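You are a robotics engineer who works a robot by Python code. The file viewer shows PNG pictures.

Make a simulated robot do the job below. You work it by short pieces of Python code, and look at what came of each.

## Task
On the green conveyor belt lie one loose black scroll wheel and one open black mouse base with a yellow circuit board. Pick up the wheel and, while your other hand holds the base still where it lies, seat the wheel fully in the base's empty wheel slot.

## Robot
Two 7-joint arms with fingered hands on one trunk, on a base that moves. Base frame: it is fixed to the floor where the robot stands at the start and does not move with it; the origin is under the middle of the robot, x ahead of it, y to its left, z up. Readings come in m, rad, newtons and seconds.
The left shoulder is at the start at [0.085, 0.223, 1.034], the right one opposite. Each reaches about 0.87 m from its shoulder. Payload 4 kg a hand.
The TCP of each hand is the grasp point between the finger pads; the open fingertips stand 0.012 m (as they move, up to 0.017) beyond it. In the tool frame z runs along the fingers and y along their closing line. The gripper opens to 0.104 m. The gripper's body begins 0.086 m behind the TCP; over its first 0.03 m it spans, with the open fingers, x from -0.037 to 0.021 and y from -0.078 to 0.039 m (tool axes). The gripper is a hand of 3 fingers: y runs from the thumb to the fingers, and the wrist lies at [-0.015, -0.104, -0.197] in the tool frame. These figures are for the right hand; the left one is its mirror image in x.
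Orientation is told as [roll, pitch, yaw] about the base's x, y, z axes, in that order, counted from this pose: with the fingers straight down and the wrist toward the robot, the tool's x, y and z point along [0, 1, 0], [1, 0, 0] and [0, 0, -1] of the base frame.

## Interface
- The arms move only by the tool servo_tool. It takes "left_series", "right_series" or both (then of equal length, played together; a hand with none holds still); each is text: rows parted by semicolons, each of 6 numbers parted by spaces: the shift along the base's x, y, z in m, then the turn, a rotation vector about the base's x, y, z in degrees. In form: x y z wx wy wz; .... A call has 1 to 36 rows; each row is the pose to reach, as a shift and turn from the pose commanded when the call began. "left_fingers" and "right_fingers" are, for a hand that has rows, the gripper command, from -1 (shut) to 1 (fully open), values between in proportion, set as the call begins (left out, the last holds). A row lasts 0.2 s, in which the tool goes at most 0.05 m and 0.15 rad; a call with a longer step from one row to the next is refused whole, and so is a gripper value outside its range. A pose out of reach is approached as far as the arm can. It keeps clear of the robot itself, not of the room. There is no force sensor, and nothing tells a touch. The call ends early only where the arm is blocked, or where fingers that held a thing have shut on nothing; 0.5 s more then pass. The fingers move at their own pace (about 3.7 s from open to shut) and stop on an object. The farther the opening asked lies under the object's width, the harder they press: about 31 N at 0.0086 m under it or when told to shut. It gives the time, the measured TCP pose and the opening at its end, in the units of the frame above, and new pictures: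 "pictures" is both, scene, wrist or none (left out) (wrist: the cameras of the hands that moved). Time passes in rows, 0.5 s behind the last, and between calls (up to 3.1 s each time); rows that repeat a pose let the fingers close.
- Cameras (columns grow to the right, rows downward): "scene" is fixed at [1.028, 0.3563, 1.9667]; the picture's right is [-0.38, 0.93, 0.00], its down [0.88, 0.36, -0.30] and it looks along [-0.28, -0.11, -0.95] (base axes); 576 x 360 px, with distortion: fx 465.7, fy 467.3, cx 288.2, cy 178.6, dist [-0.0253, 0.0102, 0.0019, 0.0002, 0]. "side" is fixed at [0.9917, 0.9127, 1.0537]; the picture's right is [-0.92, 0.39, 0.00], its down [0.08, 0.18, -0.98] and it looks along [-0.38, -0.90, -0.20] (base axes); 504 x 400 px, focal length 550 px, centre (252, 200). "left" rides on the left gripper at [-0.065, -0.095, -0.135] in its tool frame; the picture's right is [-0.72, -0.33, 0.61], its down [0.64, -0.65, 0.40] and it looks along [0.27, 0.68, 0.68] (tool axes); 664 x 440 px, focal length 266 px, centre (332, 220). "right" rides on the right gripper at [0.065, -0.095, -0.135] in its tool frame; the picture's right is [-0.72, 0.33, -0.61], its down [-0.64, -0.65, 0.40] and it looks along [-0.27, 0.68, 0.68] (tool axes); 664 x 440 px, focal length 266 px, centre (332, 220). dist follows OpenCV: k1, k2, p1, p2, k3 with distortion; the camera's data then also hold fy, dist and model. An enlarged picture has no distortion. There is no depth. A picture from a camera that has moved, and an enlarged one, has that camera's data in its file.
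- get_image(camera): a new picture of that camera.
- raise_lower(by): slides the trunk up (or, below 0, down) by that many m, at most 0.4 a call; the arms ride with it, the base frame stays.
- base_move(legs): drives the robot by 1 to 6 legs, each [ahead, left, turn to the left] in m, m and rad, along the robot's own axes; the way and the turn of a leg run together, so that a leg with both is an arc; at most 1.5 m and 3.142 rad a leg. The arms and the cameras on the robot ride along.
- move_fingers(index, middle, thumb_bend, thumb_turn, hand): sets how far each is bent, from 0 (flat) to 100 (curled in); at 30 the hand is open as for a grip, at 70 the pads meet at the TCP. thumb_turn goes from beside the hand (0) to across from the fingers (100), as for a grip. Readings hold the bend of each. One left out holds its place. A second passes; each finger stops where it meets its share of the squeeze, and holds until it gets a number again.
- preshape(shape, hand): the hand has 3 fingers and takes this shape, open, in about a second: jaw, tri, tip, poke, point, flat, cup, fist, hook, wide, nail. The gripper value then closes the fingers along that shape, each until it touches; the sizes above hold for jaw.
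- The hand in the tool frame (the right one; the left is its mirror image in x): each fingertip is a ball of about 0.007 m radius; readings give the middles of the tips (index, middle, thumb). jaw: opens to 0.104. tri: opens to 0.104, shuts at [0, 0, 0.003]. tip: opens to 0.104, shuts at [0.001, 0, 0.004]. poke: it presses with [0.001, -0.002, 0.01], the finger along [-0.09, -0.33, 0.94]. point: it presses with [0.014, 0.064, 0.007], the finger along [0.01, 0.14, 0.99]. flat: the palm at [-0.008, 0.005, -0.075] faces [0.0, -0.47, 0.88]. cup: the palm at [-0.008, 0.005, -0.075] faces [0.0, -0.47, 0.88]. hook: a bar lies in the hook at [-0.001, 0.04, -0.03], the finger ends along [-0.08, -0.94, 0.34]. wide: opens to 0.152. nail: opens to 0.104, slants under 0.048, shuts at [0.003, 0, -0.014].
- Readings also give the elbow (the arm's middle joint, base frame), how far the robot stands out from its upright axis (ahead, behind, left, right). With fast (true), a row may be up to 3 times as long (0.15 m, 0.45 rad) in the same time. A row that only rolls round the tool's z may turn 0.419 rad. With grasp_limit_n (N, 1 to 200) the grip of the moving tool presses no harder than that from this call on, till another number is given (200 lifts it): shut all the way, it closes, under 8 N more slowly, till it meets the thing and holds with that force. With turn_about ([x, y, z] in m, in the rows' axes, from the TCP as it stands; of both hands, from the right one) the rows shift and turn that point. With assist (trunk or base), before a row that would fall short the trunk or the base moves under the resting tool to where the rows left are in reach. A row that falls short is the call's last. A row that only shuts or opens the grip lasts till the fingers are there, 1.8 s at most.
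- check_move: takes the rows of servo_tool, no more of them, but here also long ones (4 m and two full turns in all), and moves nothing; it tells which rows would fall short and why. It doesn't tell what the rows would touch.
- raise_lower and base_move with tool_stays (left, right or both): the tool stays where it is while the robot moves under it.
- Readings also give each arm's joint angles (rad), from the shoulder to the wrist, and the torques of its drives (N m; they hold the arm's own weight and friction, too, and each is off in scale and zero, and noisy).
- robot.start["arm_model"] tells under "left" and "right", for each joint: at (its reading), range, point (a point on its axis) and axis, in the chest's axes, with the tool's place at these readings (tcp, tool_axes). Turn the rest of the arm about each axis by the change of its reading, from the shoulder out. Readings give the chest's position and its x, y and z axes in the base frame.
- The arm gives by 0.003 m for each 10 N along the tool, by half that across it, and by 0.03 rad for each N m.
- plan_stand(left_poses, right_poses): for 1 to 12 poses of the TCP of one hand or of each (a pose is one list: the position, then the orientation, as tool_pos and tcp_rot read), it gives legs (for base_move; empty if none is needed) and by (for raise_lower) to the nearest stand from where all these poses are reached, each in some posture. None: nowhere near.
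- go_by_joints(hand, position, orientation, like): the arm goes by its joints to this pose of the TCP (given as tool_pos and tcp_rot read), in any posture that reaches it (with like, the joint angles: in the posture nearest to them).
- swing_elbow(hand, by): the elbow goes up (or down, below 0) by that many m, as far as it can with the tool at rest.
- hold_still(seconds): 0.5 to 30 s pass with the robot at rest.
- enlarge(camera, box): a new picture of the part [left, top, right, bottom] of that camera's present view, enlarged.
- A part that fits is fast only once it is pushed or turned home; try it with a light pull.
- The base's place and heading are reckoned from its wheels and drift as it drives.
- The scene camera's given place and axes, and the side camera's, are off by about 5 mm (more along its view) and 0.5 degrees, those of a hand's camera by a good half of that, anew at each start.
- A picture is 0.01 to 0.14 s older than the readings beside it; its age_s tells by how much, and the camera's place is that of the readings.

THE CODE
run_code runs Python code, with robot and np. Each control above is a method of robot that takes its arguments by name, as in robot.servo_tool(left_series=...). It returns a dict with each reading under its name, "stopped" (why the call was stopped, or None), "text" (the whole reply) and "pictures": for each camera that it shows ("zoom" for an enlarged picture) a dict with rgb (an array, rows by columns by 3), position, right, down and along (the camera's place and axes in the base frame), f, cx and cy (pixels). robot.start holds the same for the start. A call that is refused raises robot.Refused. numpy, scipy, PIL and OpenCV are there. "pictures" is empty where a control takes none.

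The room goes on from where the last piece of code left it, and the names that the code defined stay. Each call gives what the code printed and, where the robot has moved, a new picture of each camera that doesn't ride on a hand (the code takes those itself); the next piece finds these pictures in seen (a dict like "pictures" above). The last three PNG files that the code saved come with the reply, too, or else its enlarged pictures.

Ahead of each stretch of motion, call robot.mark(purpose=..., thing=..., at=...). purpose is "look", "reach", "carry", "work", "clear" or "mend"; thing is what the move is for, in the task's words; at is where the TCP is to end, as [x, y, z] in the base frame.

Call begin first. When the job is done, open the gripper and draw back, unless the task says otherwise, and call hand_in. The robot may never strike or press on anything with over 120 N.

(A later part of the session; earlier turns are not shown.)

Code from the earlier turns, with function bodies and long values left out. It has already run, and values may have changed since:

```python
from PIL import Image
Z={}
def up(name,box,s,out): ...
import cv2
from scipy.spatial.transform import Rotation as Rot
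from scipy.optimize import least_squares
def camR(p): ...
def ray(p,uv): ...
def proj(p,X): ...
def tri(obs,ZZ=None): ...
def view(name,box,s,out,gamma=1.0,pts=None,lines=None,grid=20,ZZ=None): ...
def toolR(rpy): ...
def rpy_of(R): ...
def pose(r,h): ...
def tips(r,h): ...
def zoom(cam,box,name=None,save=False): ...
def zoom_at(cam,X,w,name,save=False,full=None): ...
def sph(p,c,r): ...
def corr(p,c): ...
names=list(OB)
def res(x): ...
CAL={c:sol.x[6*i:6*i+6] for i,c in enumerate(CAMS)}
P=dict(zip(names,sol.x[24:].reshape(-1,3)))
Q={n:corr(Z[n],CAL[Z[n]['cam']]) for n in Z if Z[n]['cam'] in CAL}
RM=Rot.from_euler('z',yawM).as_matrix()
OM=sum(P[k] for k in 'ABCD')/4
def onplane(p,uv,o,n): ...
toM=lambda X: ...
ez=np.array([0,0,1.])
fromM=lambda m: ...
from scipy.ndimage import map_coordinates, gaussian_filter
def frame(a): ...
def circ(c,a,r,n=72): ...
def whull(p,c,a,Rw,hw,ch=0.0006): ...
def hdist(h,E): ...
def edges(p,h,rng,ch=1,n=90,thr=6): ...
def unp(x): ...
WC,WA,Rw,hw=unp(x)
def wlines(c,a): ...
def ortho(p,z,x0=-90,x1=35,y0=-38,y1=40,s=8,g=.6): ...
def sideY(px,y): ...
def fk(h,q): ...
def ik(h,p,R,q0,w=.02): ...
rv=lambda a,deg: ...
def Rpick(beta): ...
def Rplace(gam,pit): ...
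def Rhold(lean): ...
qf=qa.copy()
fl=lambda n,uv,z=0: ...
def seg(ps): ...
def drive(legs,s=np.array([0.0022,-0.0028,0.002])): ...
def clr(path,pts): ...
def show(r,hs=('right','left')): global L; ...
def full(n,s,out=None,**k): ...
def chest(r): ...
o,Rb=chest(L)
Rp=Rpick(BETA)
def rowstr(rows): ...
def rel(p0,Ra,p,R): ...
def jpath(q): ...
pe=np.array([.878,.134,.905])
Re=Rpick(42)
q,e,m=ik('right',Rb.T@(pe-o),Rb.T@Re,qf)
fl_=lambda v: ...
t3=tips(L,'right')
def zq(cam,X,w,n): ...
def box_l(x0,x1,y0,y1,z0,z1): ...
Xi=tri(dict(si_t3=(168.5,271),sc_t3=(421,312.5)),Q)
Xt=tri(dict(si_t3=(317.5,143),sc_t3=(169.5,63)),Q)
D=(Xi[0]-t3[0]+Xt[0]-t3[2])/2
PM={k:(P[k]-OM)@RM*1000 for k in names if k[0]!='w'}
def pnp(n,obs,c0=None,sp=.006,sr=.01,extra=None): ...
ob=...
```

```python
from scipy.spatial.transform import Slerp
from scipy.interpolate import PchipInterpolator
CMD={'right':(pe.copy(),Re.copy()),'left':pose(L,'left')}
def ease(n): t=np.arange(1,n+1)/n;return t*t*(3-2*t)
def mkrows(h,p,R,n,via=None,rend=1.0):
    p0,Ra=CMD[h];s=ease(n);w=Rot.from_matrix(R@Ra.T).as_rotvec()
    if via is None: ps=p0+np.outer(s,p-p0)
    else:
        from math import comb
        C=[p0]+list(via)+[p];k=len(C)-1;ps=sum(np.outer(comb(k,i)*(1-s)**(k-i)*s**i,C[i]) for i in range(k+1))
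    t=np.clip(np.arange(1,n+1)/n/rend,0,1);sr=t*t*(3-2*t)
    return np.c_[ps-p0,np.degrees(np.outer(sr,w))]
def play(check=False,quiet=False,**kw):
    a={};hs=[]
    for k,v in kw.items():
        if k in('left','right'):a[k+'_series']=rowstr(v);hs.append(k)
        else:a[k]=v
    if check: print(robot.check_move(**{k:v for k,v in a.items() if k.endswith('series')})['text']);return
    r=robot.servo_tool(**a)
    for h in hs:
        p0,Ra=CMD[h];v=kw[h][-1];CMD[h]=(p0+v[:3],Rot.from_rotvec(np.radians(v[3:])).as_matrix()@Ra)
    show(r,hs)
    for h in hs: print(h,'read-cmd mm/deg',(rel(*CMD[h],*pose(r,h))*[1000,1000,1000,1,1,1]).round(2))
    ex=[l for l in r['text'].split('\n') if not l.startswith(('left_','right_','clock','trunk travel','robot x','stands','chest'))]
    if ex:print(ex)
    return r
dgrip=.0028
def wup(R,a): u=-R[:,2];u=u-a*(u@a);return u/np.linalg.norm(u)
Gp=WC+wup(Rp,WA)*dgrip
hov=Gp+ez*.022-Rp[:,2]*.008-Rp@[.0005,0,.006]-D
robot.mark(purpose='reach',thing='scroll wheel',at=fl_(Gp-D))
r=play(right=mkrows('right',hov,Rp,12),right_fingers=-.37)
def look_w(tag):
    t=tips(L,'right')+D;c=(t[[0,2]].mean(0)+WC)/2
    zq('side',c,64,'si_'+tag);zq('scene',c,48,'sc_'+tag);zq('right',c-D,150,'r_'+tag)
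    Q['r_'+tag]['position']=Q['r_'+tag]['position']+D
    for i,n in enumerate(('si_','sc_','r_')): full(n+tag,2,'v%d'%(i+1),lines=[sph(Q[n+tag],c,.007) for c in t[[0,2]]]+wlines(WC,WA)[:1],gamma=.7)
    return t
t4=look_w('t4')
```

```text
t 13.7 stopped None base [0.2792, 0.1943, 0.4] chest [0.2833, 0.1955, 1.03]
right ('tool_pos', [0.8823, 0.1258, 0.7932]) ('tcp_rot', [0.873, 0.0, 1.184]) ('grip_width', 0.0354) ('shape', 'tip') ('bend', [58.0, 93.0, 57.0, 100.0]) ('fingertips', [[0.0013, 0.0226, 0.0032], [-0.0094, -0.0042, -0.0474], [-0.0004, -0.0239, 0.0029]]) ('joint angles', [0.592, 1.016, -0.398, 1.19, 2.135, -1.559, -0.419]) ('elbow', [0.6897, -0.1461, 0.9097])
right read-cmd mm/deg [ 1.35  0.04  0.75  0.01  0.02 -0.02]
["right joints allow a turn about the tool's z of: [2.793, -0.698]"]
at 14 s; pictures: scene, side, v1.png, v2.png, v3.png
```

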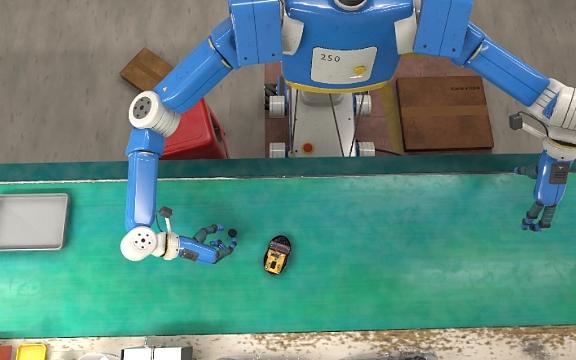

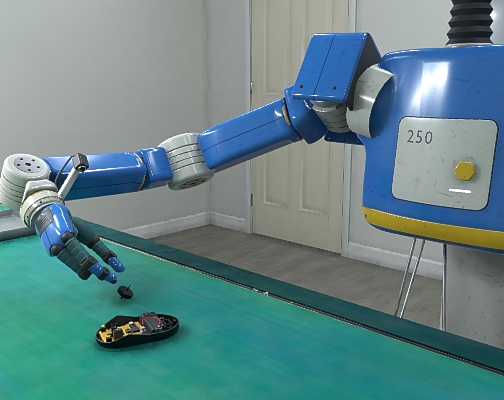

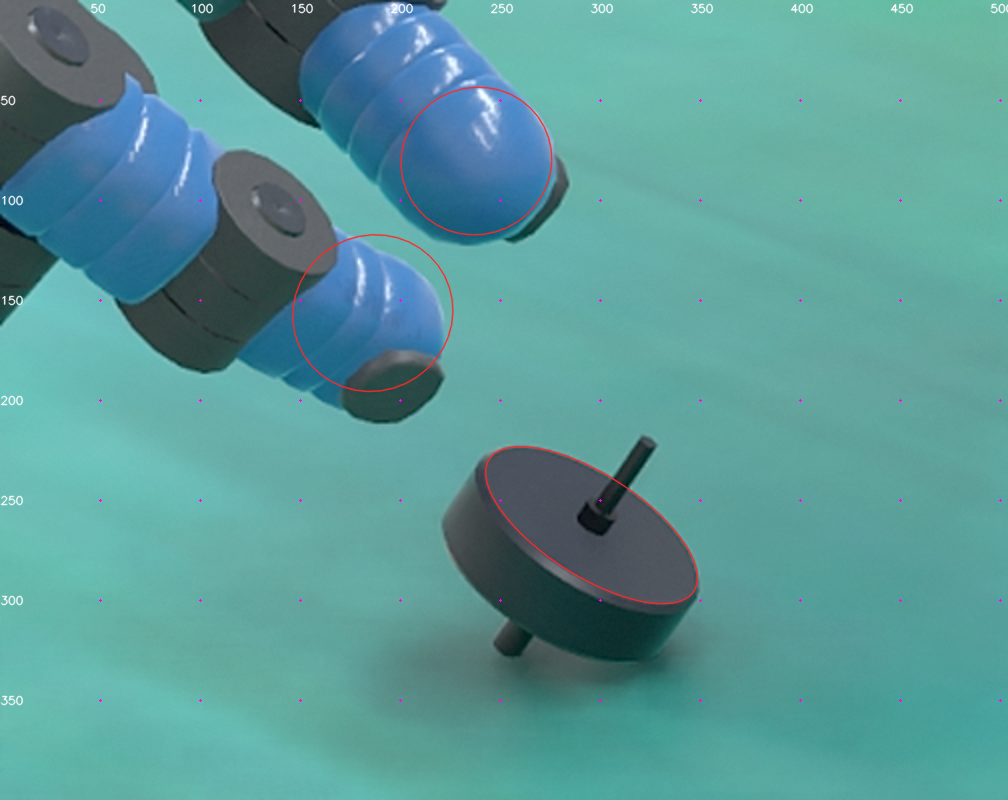

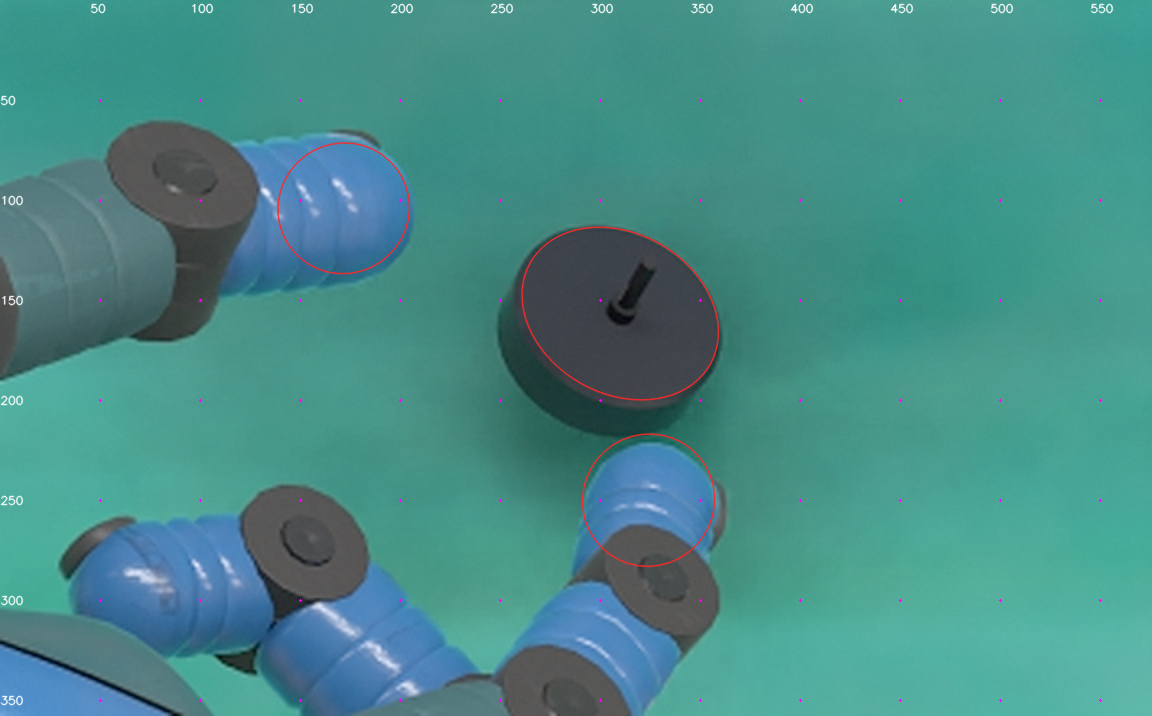

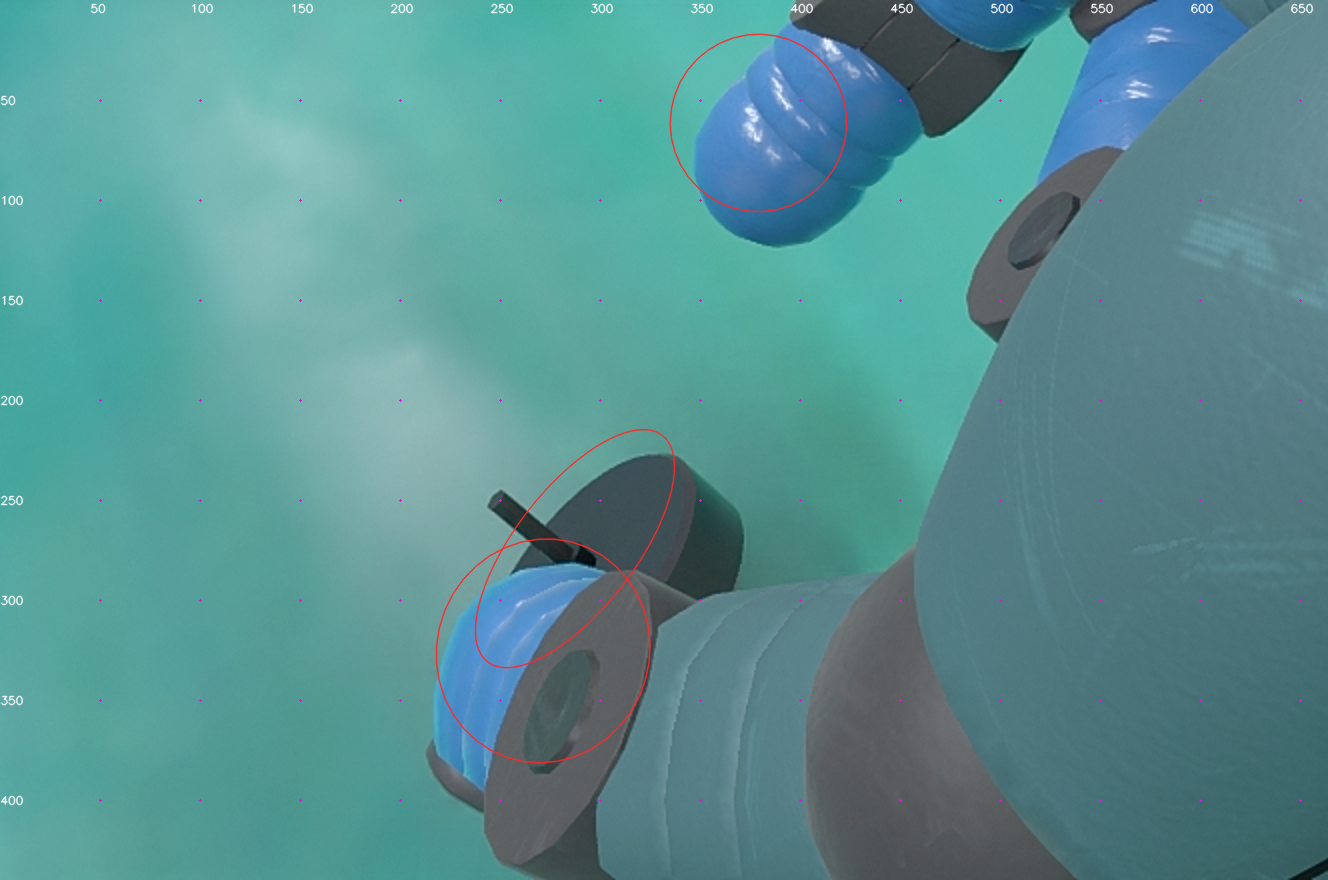

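```python
Xi=tri(dict(si_t4=(183,162.5),sc_t4=(325.5,253.5)),Q);Xt=tri(dict(si_t4=(235,81.5),sc_t4=(170,104)),Q)
print(Xi,Xt,(Xi[0]-t4[0])@Rp*1000,(Xt[0]-t4[2])@Rp*1000)
uW=wup(Rp,WA);FW=np.array([WA,np.cross(-uW,WA),uW]).T;print(FW.T@Rp)
print((Xi[0]-WC)@FW*1000,(Xt[0]-WC)@FW*1000)
a=view('si_t4',(120,20,300,220),4,None,.7,ZZ=Q,lines=[sph(Q['si_t4'],Xi[0],.0068),sph(Q['si_t4'],Xt[0],.0077)])
b=view('sc_t4',(120,40,387,307),3,None,.7,ZZ=Q,lines=[sph(Q['sc_t4'],Xi[0],.0068),sph(Q['sc_t4'],Xt[0],.0077)])
Image.fromarray(np.hstack([a,b[:800]])).save('v1.png')
```

```text
(array([0.8888, 0.1542, 0.7913]), array([0.1311, 0.1311])) (array([0.8722, 0.1098, 0.7908]), array([0.2293, 0.2293])) [-0.9538  0.5749  0.2657] [-0.4982 -0.3028 -0.198 ]
[[ 0.9964  0.     -0.0851]
 [-0.      1.      0.    ]
 [-0.0851  0.     -0.9964]]
[18.6397 23.7192 27.4191] [ 17.4735 -23.659   28.2727]
at 14 s; pictures: v1.png
```

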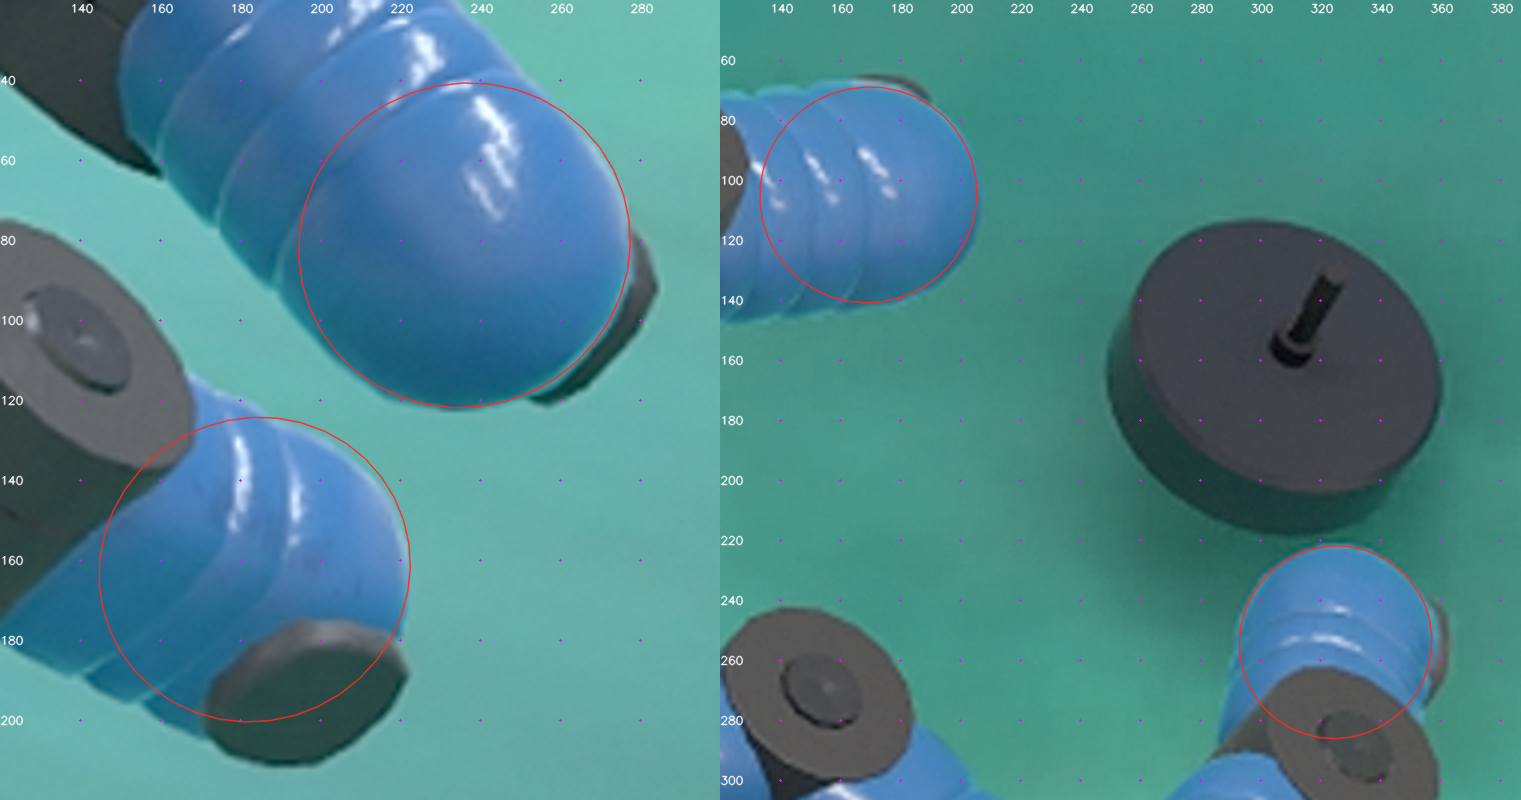

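```python
mid=(Xi[0]+Xt[0])/2
def move_pt(h,cur,tgt,dR=np.eye(3)):
    # commanded pose which takes the carried point cur (camera world) to tgt while turning by dR
    p0,Ra=CMD[h];pt=pose(L,h)[0]+D
    return p0+(tgt+dR@(pt-cur)-pt),dR@Ra
dR=rv(uW,1.0)
print((dR@(Xi[0]-Xt[0]))@FW*1000)
p,R=move_pt('right',mid,WC+FW@np.array([0,-.5,3.2])/1000,dR)
robot.mark(purpose='reach',thing='scroll wheel',at=fl_(p))
r=play(right=mkrows('right',p,R,6))
t5=look_w('t5')
```

```text
[ 1.9929 47.3506 -0.8536]
t 15.2 stopped None base [0.2792, 0.1943, 0.4] chest [0.2834, 0.1955, 1.03]
right ('tool_pos', [0.8713, 0.1291, 0.7628]) ('tcp_rot', [0.873, -0.011, 1.194]) ('grip_width', 0.0354) ('shape', 'tip') ('bend', [58.0, 93.0, 57.0, 100.0]) ('fingertips', [[0.0013, 0.0226, 0.0032], [-0.0094, -0.0042, -0.0474], [-0.0004, -0.0239, 0.0029]]) ('joint angles', [0.546, 0.986, -0.401, 1.196, 2.117, -1.532, -0.466]) ('elbow', [0.682, -0.1449, 0.8954])
right read-cmd mm/deg [-0.39  0.15 -0.7  -0.17  0.09 -0.02]
["right joints allow a turn about the tool's z of: [2.967, -0.698]"]
at 15 s; pictures: scene, side, v1.png, v2.png, v3.png
```

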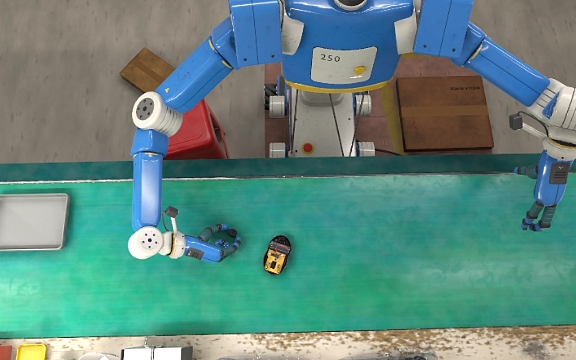

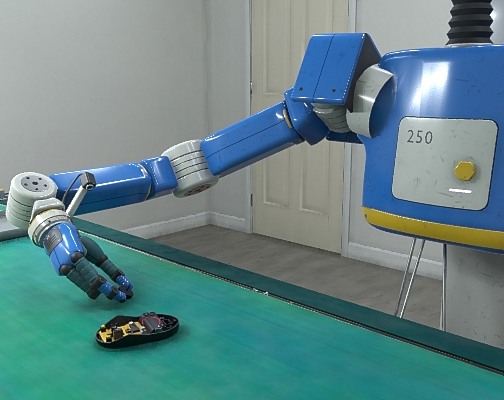

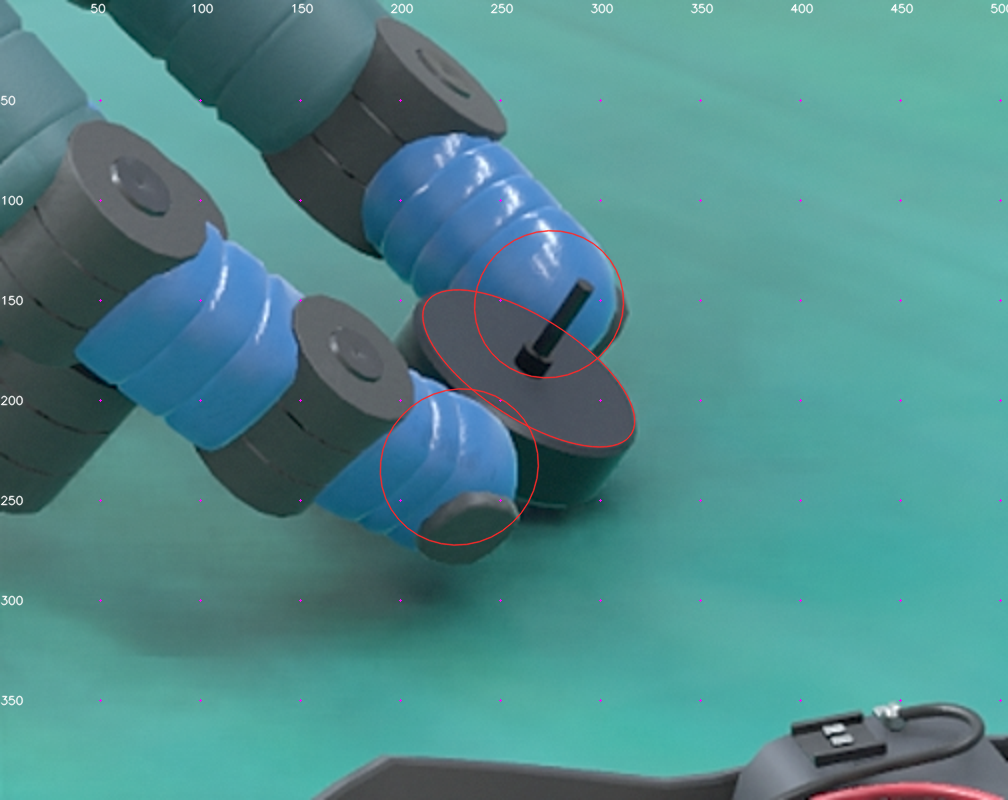

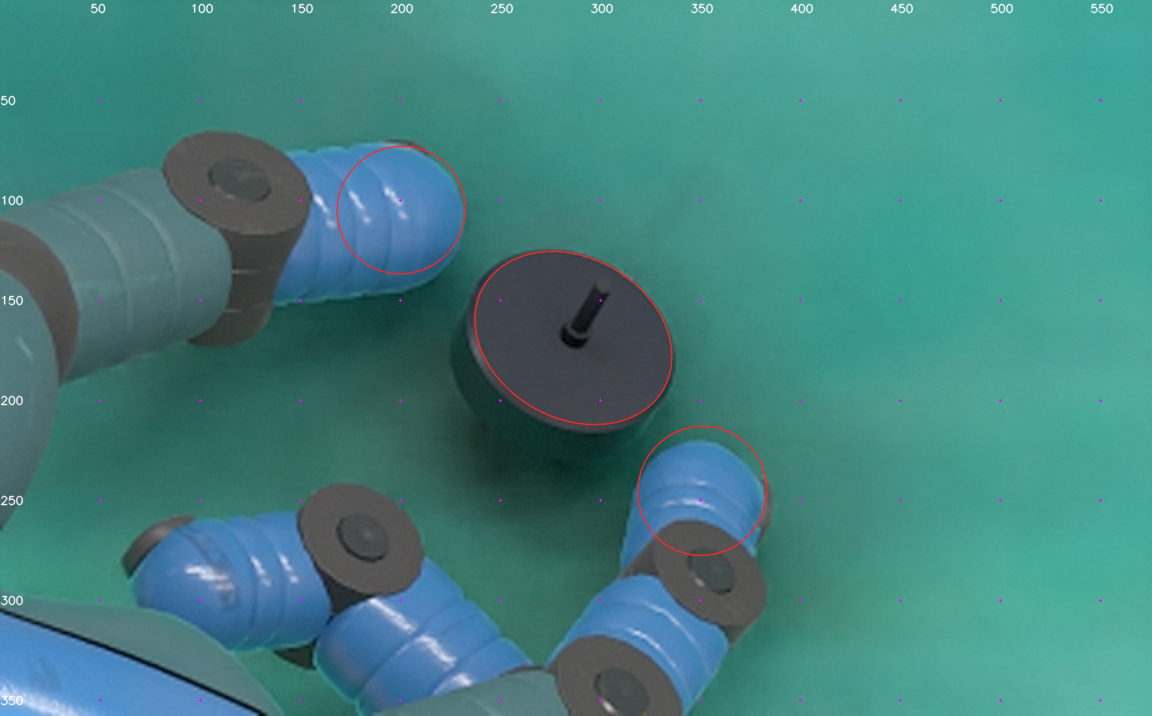

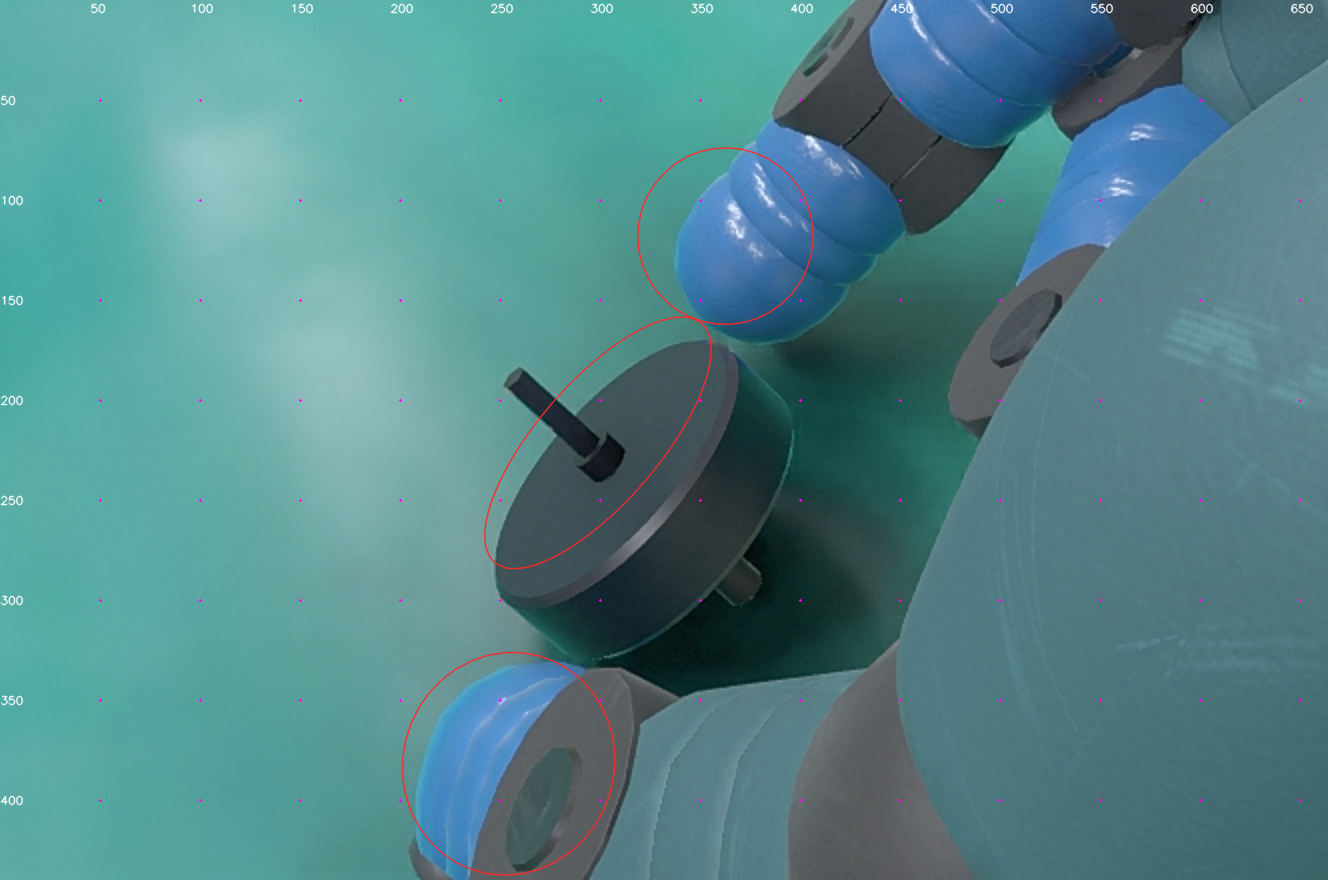

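```python
def match(n0,uv,n1,guess,hs=22,sr=25):
    a=Z[n0]['rgb'].astype(np.float32);b=Z[n1]['rgb'].astype(np.float32)
    T=cv2.getRectSubPix(a,(2*hs+1,2*hs+1),(uv[0]-.5,uv[1]-.5));W=cv2.getRectSubPix(b,(2*(hs+sr)+1,)*2,(guess[0]-.5,guess[1]-.5))
    m=cv2.matchTemplate(W,T,cv2.TM_CCOEFF_NORMED);j,i=np.unravel_index(m[1:-1,1:-1].argmax(),m[1:-1,1:-1].shape);i+=1;j+=1
    sub=lambda a,b,c:.5*(a-c)/(a-2*b+c)
    return np.array(guess)+[i-sr+sub(*m[j,i-1:i+2]),j-sr+sub(*m[j-1:j+2,i])],m[j,i]
def track(o0,o1):
    o={n1:match(n0,np.array(u0)/2,n1,np.array(u1)/2) for (n0,u0),(n1,u1) in zip(o0.items(),o1.items())};print([round(float(v[1]),2) for v in o.values()])
    return tri({k:v[0] for k,v in o.items()},Q)[0]-tri({k:np.array(v)/2 for k,v in o0.items()},Q)[0]
Xi5=Xi[0]+track(dict(si_t4=(320,250),sc_t4=(650,530)),dict(si_t5=(397,394),sc_t5=(697,522)))
Xt5=Xt[0]+track(dict(si_t4=(330,50),sc_t4=(250,200)),dict(si_t5=(393,180),sc_t5=(303,205)))
print((Xi5-WC)@FW*1000,(Xt5-WC)@FW*1000)
a=view('si_t5',(150,100,330,300),4,None,.7,ZZ=Q,lines=[sph(Q['si_t5'],Xi5,.0068),sph(Q['si_t5'],Xt5,.0077)])
b=view('sc_t5',(140,40,407,307),3,None,.7,ZZ=Q,lines=[sph(Q['sc_t5'],Xi5,.0068),sph(Q['sc_t5'],Xt5,.0077)])
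Image.fromarray(np.hstack([a,b[:800]])).save('v1.png')
```

```text
[0.69, 0.99]
[0.99, 0.99]
[-2.2842 22.9133  1.8983] [ -0.7588 -24.5978   3.0521]
at 15 s; pictures: v1.png
```

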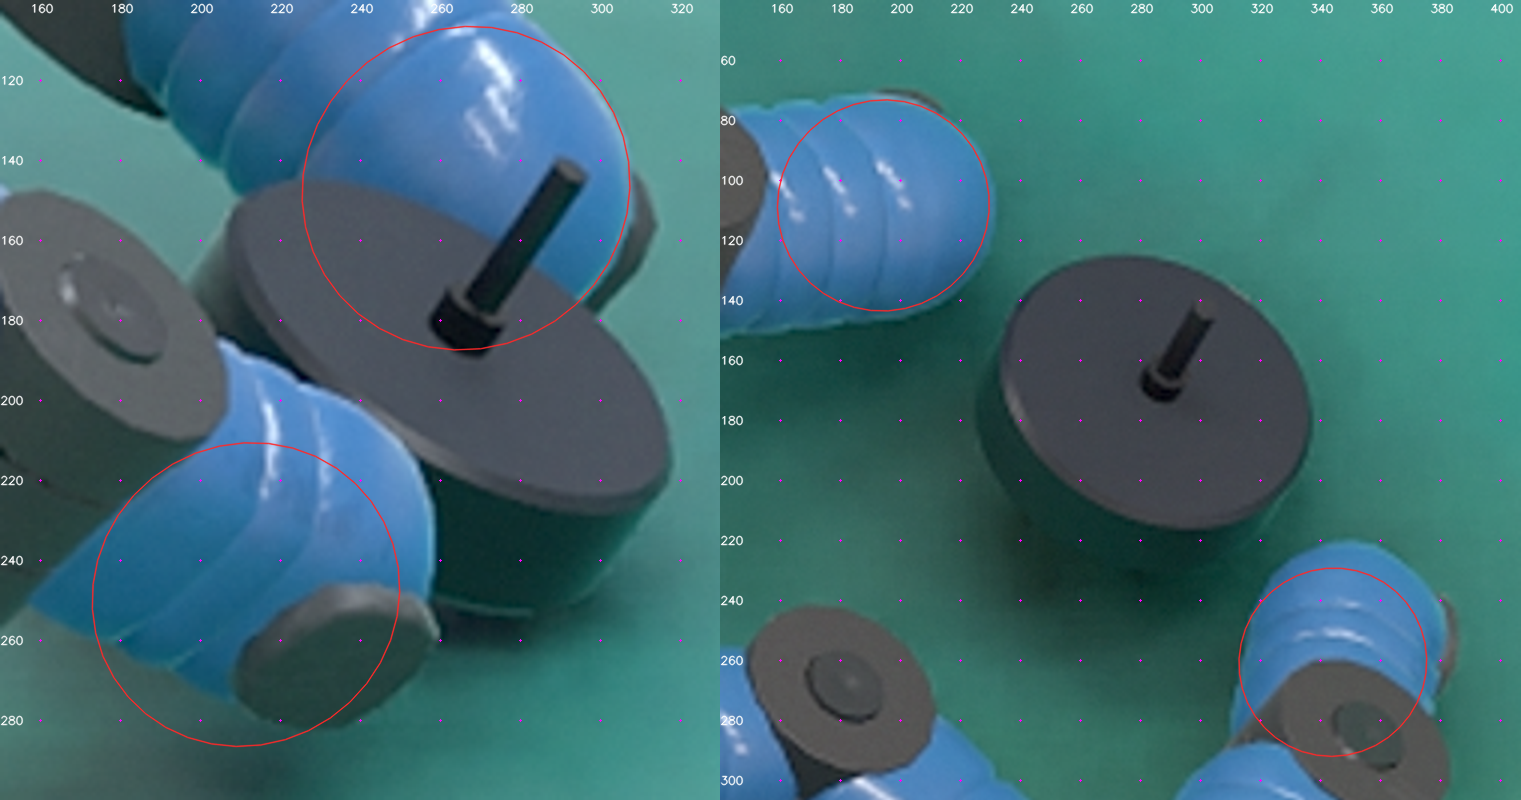

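```python
Xi5=tri(dict(si_t5=(220.5,234),sc_t5=(349.5,252)),Q)[0];Xt5=tri(dict(si_t5=(267,148),sc_t5=(196,108)),Q)[0]
print((Xi5-WC)@FW*1000,(Xt5-WC)@FW*1000)
a=view('si_t5',(150,100,330,300),4,None,.7,ZZ=Q,lines=[sph(Q['si_t5'],Xi5,.0068),sph(Q['si_t5'],Xt5,.0077)])
b=view('sc_t5',(140,40,407,307),3,None,.7,ZZ=Q,lines=[sph(Q['sc_t5'],Xi5,.0068),sph(Q['sc_t5'],Xt5,.0077)])
Image.fromarray(np.hstack([a,b[:800]])).save('v1.png')
```

```text
[ 1.0961 22.9195  1.9881] [ -0.74   -24.4356   2.8064]
at 15 s; pictures: v1.png
```

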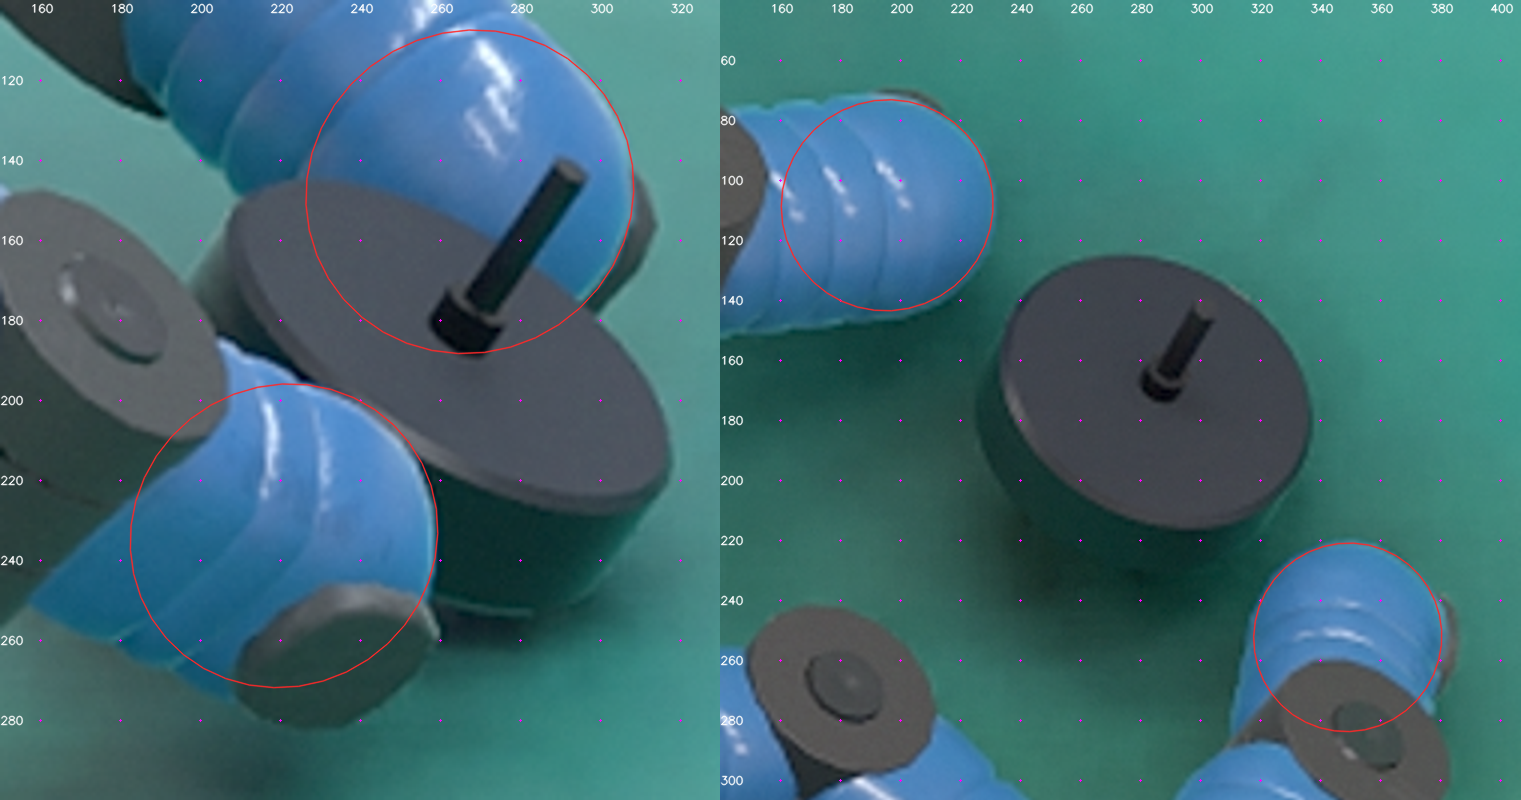

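```python
dR=rv(uW,-2.1);print((dR@(Xi5-Xt5))@FW*1000)
p,R=move_pt('right',(Xi5+Xt5)/2,WC+FW@np.array([0,-.5,3.3])/1000,dR)
robot.mark(purpose='reach',thing='scroll wheel',at=fl_(p))
r=play(right=mkrows('right',p,R,2))
r=play(right=np.zeros((1,6)),right_fingers=-1,grasp_limit_n=10)
t6=look_w('t6')
```

```text
[ 0.0996 47.3905 -0.8182]
t 15.9 stopped None base [0.2792, 0.1943, 0.4] chest [0.2832, 0.1955, 1.03]
right ('tool_pos', [0.873, 0.1303, 0.7631]) ('tcp_rot', [0.869, 0.015, 1.171]) ('grip_width', 0.0354) ('shape', 'tip') ('bend', [58.0, 93.0, 57.0, 100.0]) ('fingertips', [[0.0013, 0.0226, 0.0032], [-0.0094, -0.0042, -0.0474], [-0.0004, -0.0239, 0.0029]]) ('joint angles', [0.543, 0.997, -0.405, 1.215, 2.105, -1.515, -0.431]) ('elbow', [0.6811, -0.1473, 0.8958])
right read-cmd mm/deg [ 0.43  1.43 -0.77 -0.04 -0.2  -0.13]
["right joints allow a turn about the tool's z of: [2.793, -0.698]"]
t 17.4 stopped None base [0.2792, 0.1943, 0.4] chest [0.2832, 0.1955, 1.03]
right ('tool_pos', [0.8731, 0.1305, 0.7631]) ('tcp_rot', [0.871, 0.015, 1.17]) ('grip_width', 0.0201) ('shape', 'tip') ('bend', [63.0, 96.0, 62.0, 100.0]) ('fingertips', [[0.0011, 0.0166, 0.0035], [-0.0086, -0.0037, -0.052], [0.001, -0.0172, 0.0029]]) ('joint angles', [0.543, 0.997, -0.405, 1.215, 2.107, -1.513, -0.429]) ('elbow', [0.6811, -0.1473, 0.8958])
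right read-cmd mm/deg [ 0.53  1.63 -0.77  0.   -0.1  -0.19]
["right joints allow a turn about the tool's z of: [2.793, -0.698]"]
at 17 s; pictures: scene, side, v1.png, v2.png, v3.png
```

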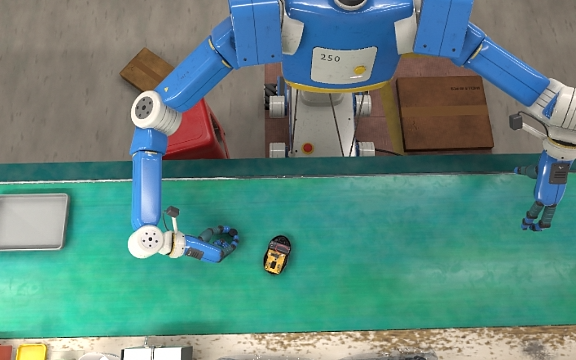

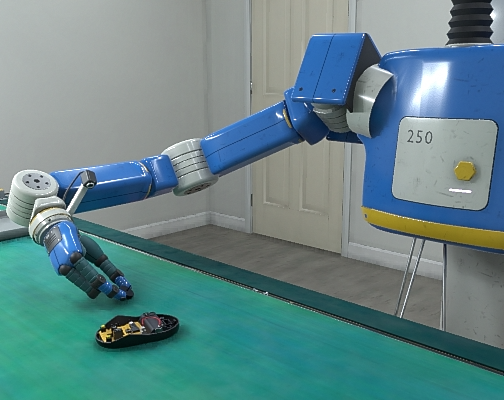

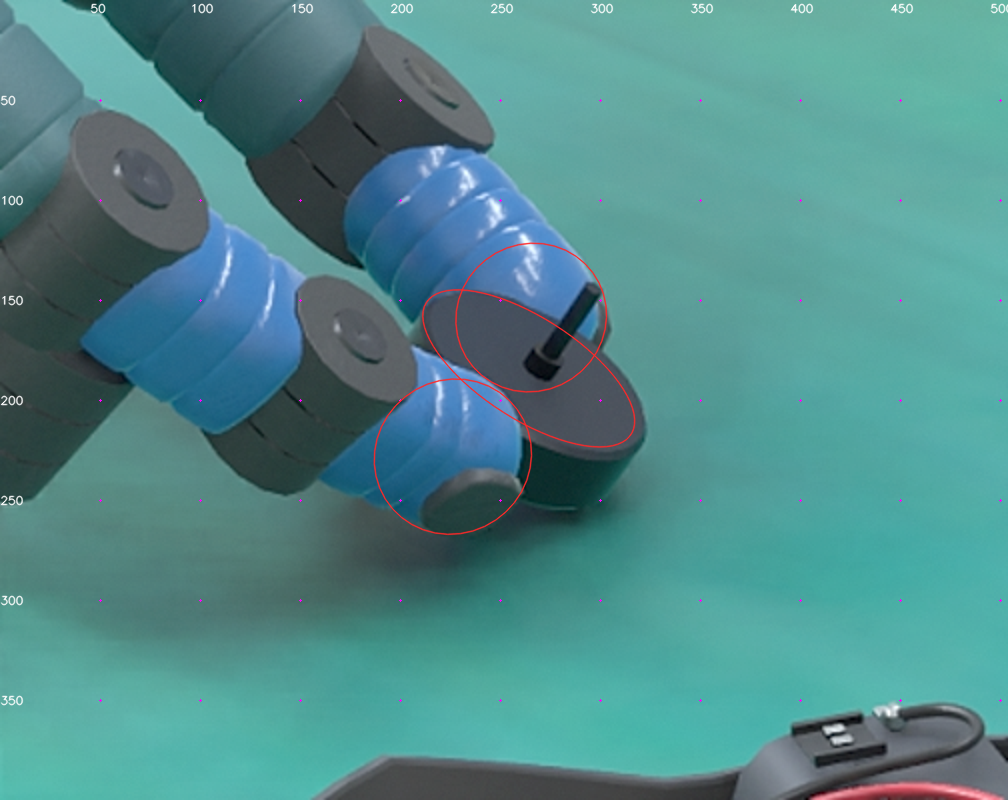

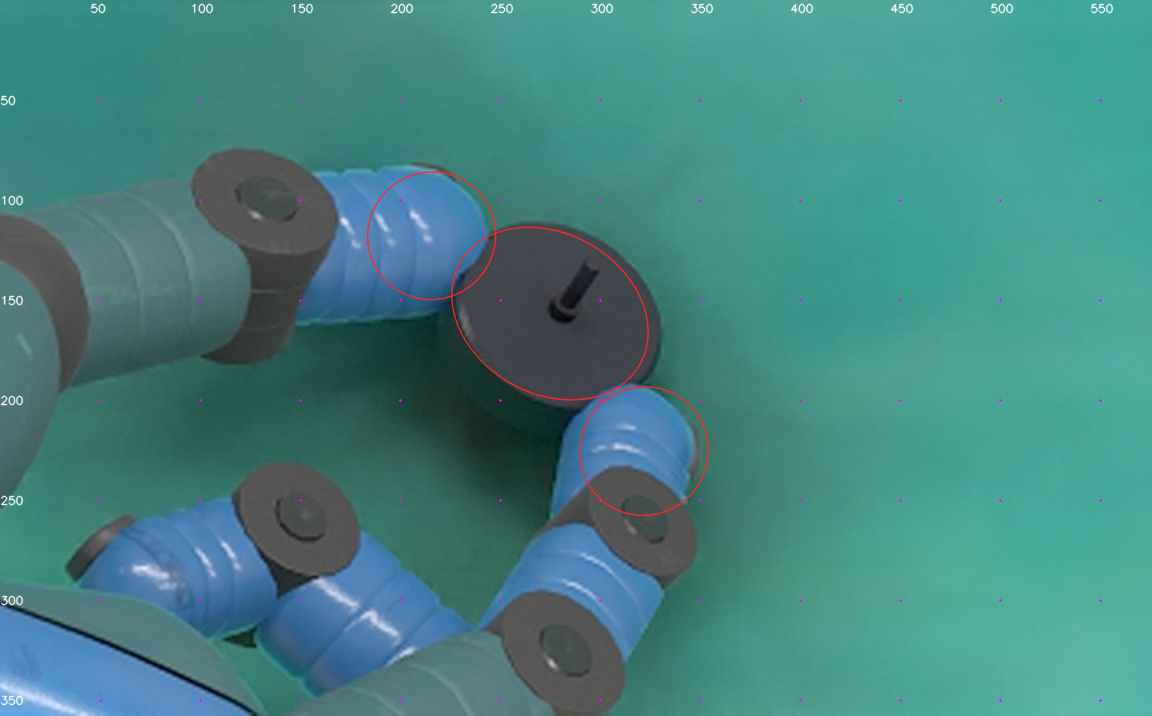

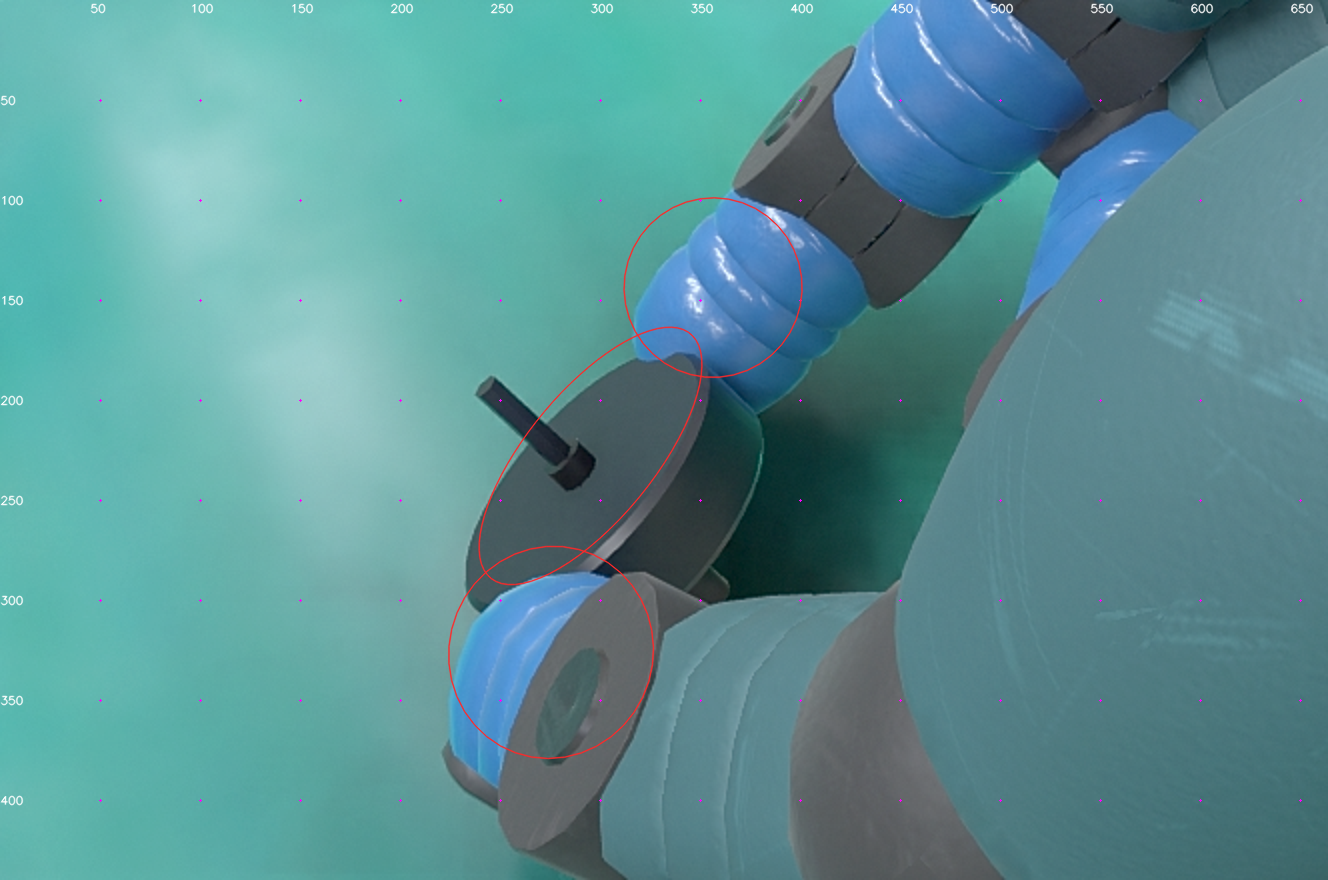

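```python
Rw,hw,LT,LH,LB,ch=.01195,.00352,.01345,.005,.011,.0006
def wsamples(p,c,a):
    # 3D points on visible edges of the wheel, with a tangent each
    v=p['position']-c;v/=np.linalg.norm(v);s=np.cross(a,v);s/=np.linalg.norm(s);f=np.cross(s,a);sg=np.sign(v@a);X=[];T=[];K=[]
    def arc(z,r,t0,t1,n,k):
        for t in np.radians(np.linspace(t0,t1,n)): X.append(c+a*z+r*(np.cos(t)*s+np.sin(t)*f));T.append(-np.sin(t)*s+np.cos(t)*f);K.append(k)
    def lin(z0,z1,r,n,k):
        for z in np.linspace(z0,z1,n):
            for q in(1,-1):X.append(c+a*z+q*r*s);T.append(a);K.append(k)
    ca=abs(v@a);sa=np.sqrt(1-ca*ca)
    for t in np.linspace(4,176,36):
        onface=sa*np.sin(np.radians(t))>ca
        z,r=(hw,Rw-ch) if onface else (hw-ch,Rw)
        arc(sg*z,r,180+t,180+t,1,0);arc(-sg*z,r,t,t,1,1)
    lin(-hw+.001,hw-.001,Rw,6,2);lin(LH+.001,LT-.0006,.00088,12,3);lin(hw+.0003,LH-.0003,.0015,2,4)
    arc(LT,.00088,220,320,4,5);arc(hw,.0015,20,160,7,6)
    return np.array(X),np.array(T),np.array(K)
_g={}
def smooth(p):
    k=id(p['rgb'])
    if k not in _g:_g[k]=(p['rgb'],[gaussian_filter((p['rgb'][:,:,i]/255.)**.7*255,.9) for i in range(3)])
    return _g[k][1]
def findedges(p,X,T,rng,thr=3):
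    U=proj(p,X);t=proj(p,X+T*1e-4)-U;t/=np.linalg.norm(t,axis=1)[:,None];N=np.c_[-t[:,1],t[:,0]]
    rp=rng*p['f']/np.linalg.norm(X[0]-p['position']);rs=np.arange(-rp,rp+.01,.2);pts=U[:,None]+rs[None,:,None]*N[:,None]
    g=np.sqrt(sum((np.gradient(map_coordinates(G,[pts[...,1]-.5,pts[...,0]-.5],order=3,mode='nearest'),axis=1)*5)**2 for G in smooth(p)))
    i=(g*np.exp(-.5*(rs/rp)**2)).argmax(1)
    for _ in range(10):
        ar=np.arange(len(i));i=np.clip(i,1,len(rs)-2);i=i+(g[ar,i+1]>g[ar,i])*1-(g[ar,i-1]>g[ar,i])*1
    ok=(g[np.arange(len(i)),i]>thr)&(i>1)&(i<len(rs)-2)
    return U+rs[i][:,None]*N,N,ok
def inpoly(U,polys):
    m=np.zeros(len(U),bool)
    for P_ in polys: m|=np.array([cv2.pointPolygonTest(np.array(P_,np.float32),(float(u),float(v)),False)>0 for u,v in U])
    return m
def fitwheel(ns,c,a,masks={},rngs=(.0009,.0005,.0003,.00025),sa=1.,sc_=.01):
    global EDG;EDG={};c00,a00=c.copy(),a.copy()
    for rng in rngs:
        E={}
        for n in ns:
            X,T,K=wsamples(Q[n],c,a);U,N,ok=findedges(Q[n],X,T,rng);ok&=~inpoly(proj(Q[n],X),masks.get(n,[]));E[n]=(U,N,ok)
        u,v,_=frame(a)
        def up_(x): b=a+x[3]*u+x[4]*v;return c+x[:3],b/np.linalg.norm(b)
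        def f(x):
            cc,aa=up_(x);return np.concatenate([((proj(Q[n],wsamples(Q[n],cc,aa)[0])-E[n][0])*E[n][1]).sum(1)[E[n][2]] for n in ns]+[(aa-a00)/sa,(cc-c00)/sc_])
        s=least_squares(f,np.zeros(5),x_scale=[1e-3]*3+[.1]*2,loss='cauchy',f_scale=.7,diff_step=None);c,a=up_(s.x)
    EDG=E;print('fit n',len(s.fun),'inl',(abs(s.fun)<1).sum(),'med',np.median(abs(s.fun)).round(2))
    return c,a
def showfit(n,c,a,s=3,half=.018,g=.6,extra=[]):
    p=Q[n];u,v=proj(p,c+a*.002)[0];h=half*p['f']/((c-p['position'])@p['along']);x0,y0=int(u-h),int(v-h);h=int(2*h);s=700/h
    im=view(n,(x0,y0,x0+h,y0+h),s,None,g,ZZ=Q,grid=40,lines=extra);im=cv2.resize(im,(700,700))
    U=proj(p,wsamples(p,c,a)[0])
    for i,uv in enumerate(U):
        good=n in EDG and EDG[n][2][i] and abs((uv-EDG[n][0][i])@EDG[n][1][i])<1
        cv2.circle(im,tuple(int(t) for t in np.round(((uv-[x0,y0])*s-.5)*16)),22,(255,255,0) if good else (255,0,0),-1,cv2.LINE_AA,4)
    return im
tip6=tri(dict(si_t6=(296,144.5),sc_t6=(296,132)),Q)[0]
c6,a6=fitwheel(['si_t6','sc_t6'],tip6-WA*LT,WA,rngs=(.0005,.0004,.0003));print((c6-WC)@FW*1000,a6@FW)
Xi6=tri(dict(si_t6=(222.5,221),sc_t6=(314.5,223)),Q)[0];Xt6=tri(dict(si_t6=(259,155.5),sc_t6=(208,119.5)),Q)[0]
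print((Xi6-c6)@FW*1000,(Xt6-c6)@FW*1000)
cc=(t6[[0,2]].mean(0)+WC)/2;zq('right',cc-D,150,'r_t6b');print(match('r_t6',(270,220),'r_t6b',(270,220),35,8),Z['r_t6']['cx'],Z['r_t6b']['cx'],Z['r_t6']['cy'],Z['r_t6b']['cy'])
Image.fromarray(np.hstack([showfit(n,c6,a6,half=.026,extra=[sph(Q[n],Xi6,.0068),sph(Q[n],Xt6,.0077)]) for n in('si_t6','sc_t6')])).save('v1.png')
```

```text
fit n 187 inl 184 med 0.18
[ 0.5977  0.629  -0.7951] [0.9992 0.0391 0.0022]
[-0.0348 16.0589  3.6816] [ -0.1843 -17.2608   4.3103]
(array([269.9967, 219.9983]), np.float32(0.99982065)) 385.1 385.1 -12.4 -12.4
at 17 s; pictures: v1.png
```

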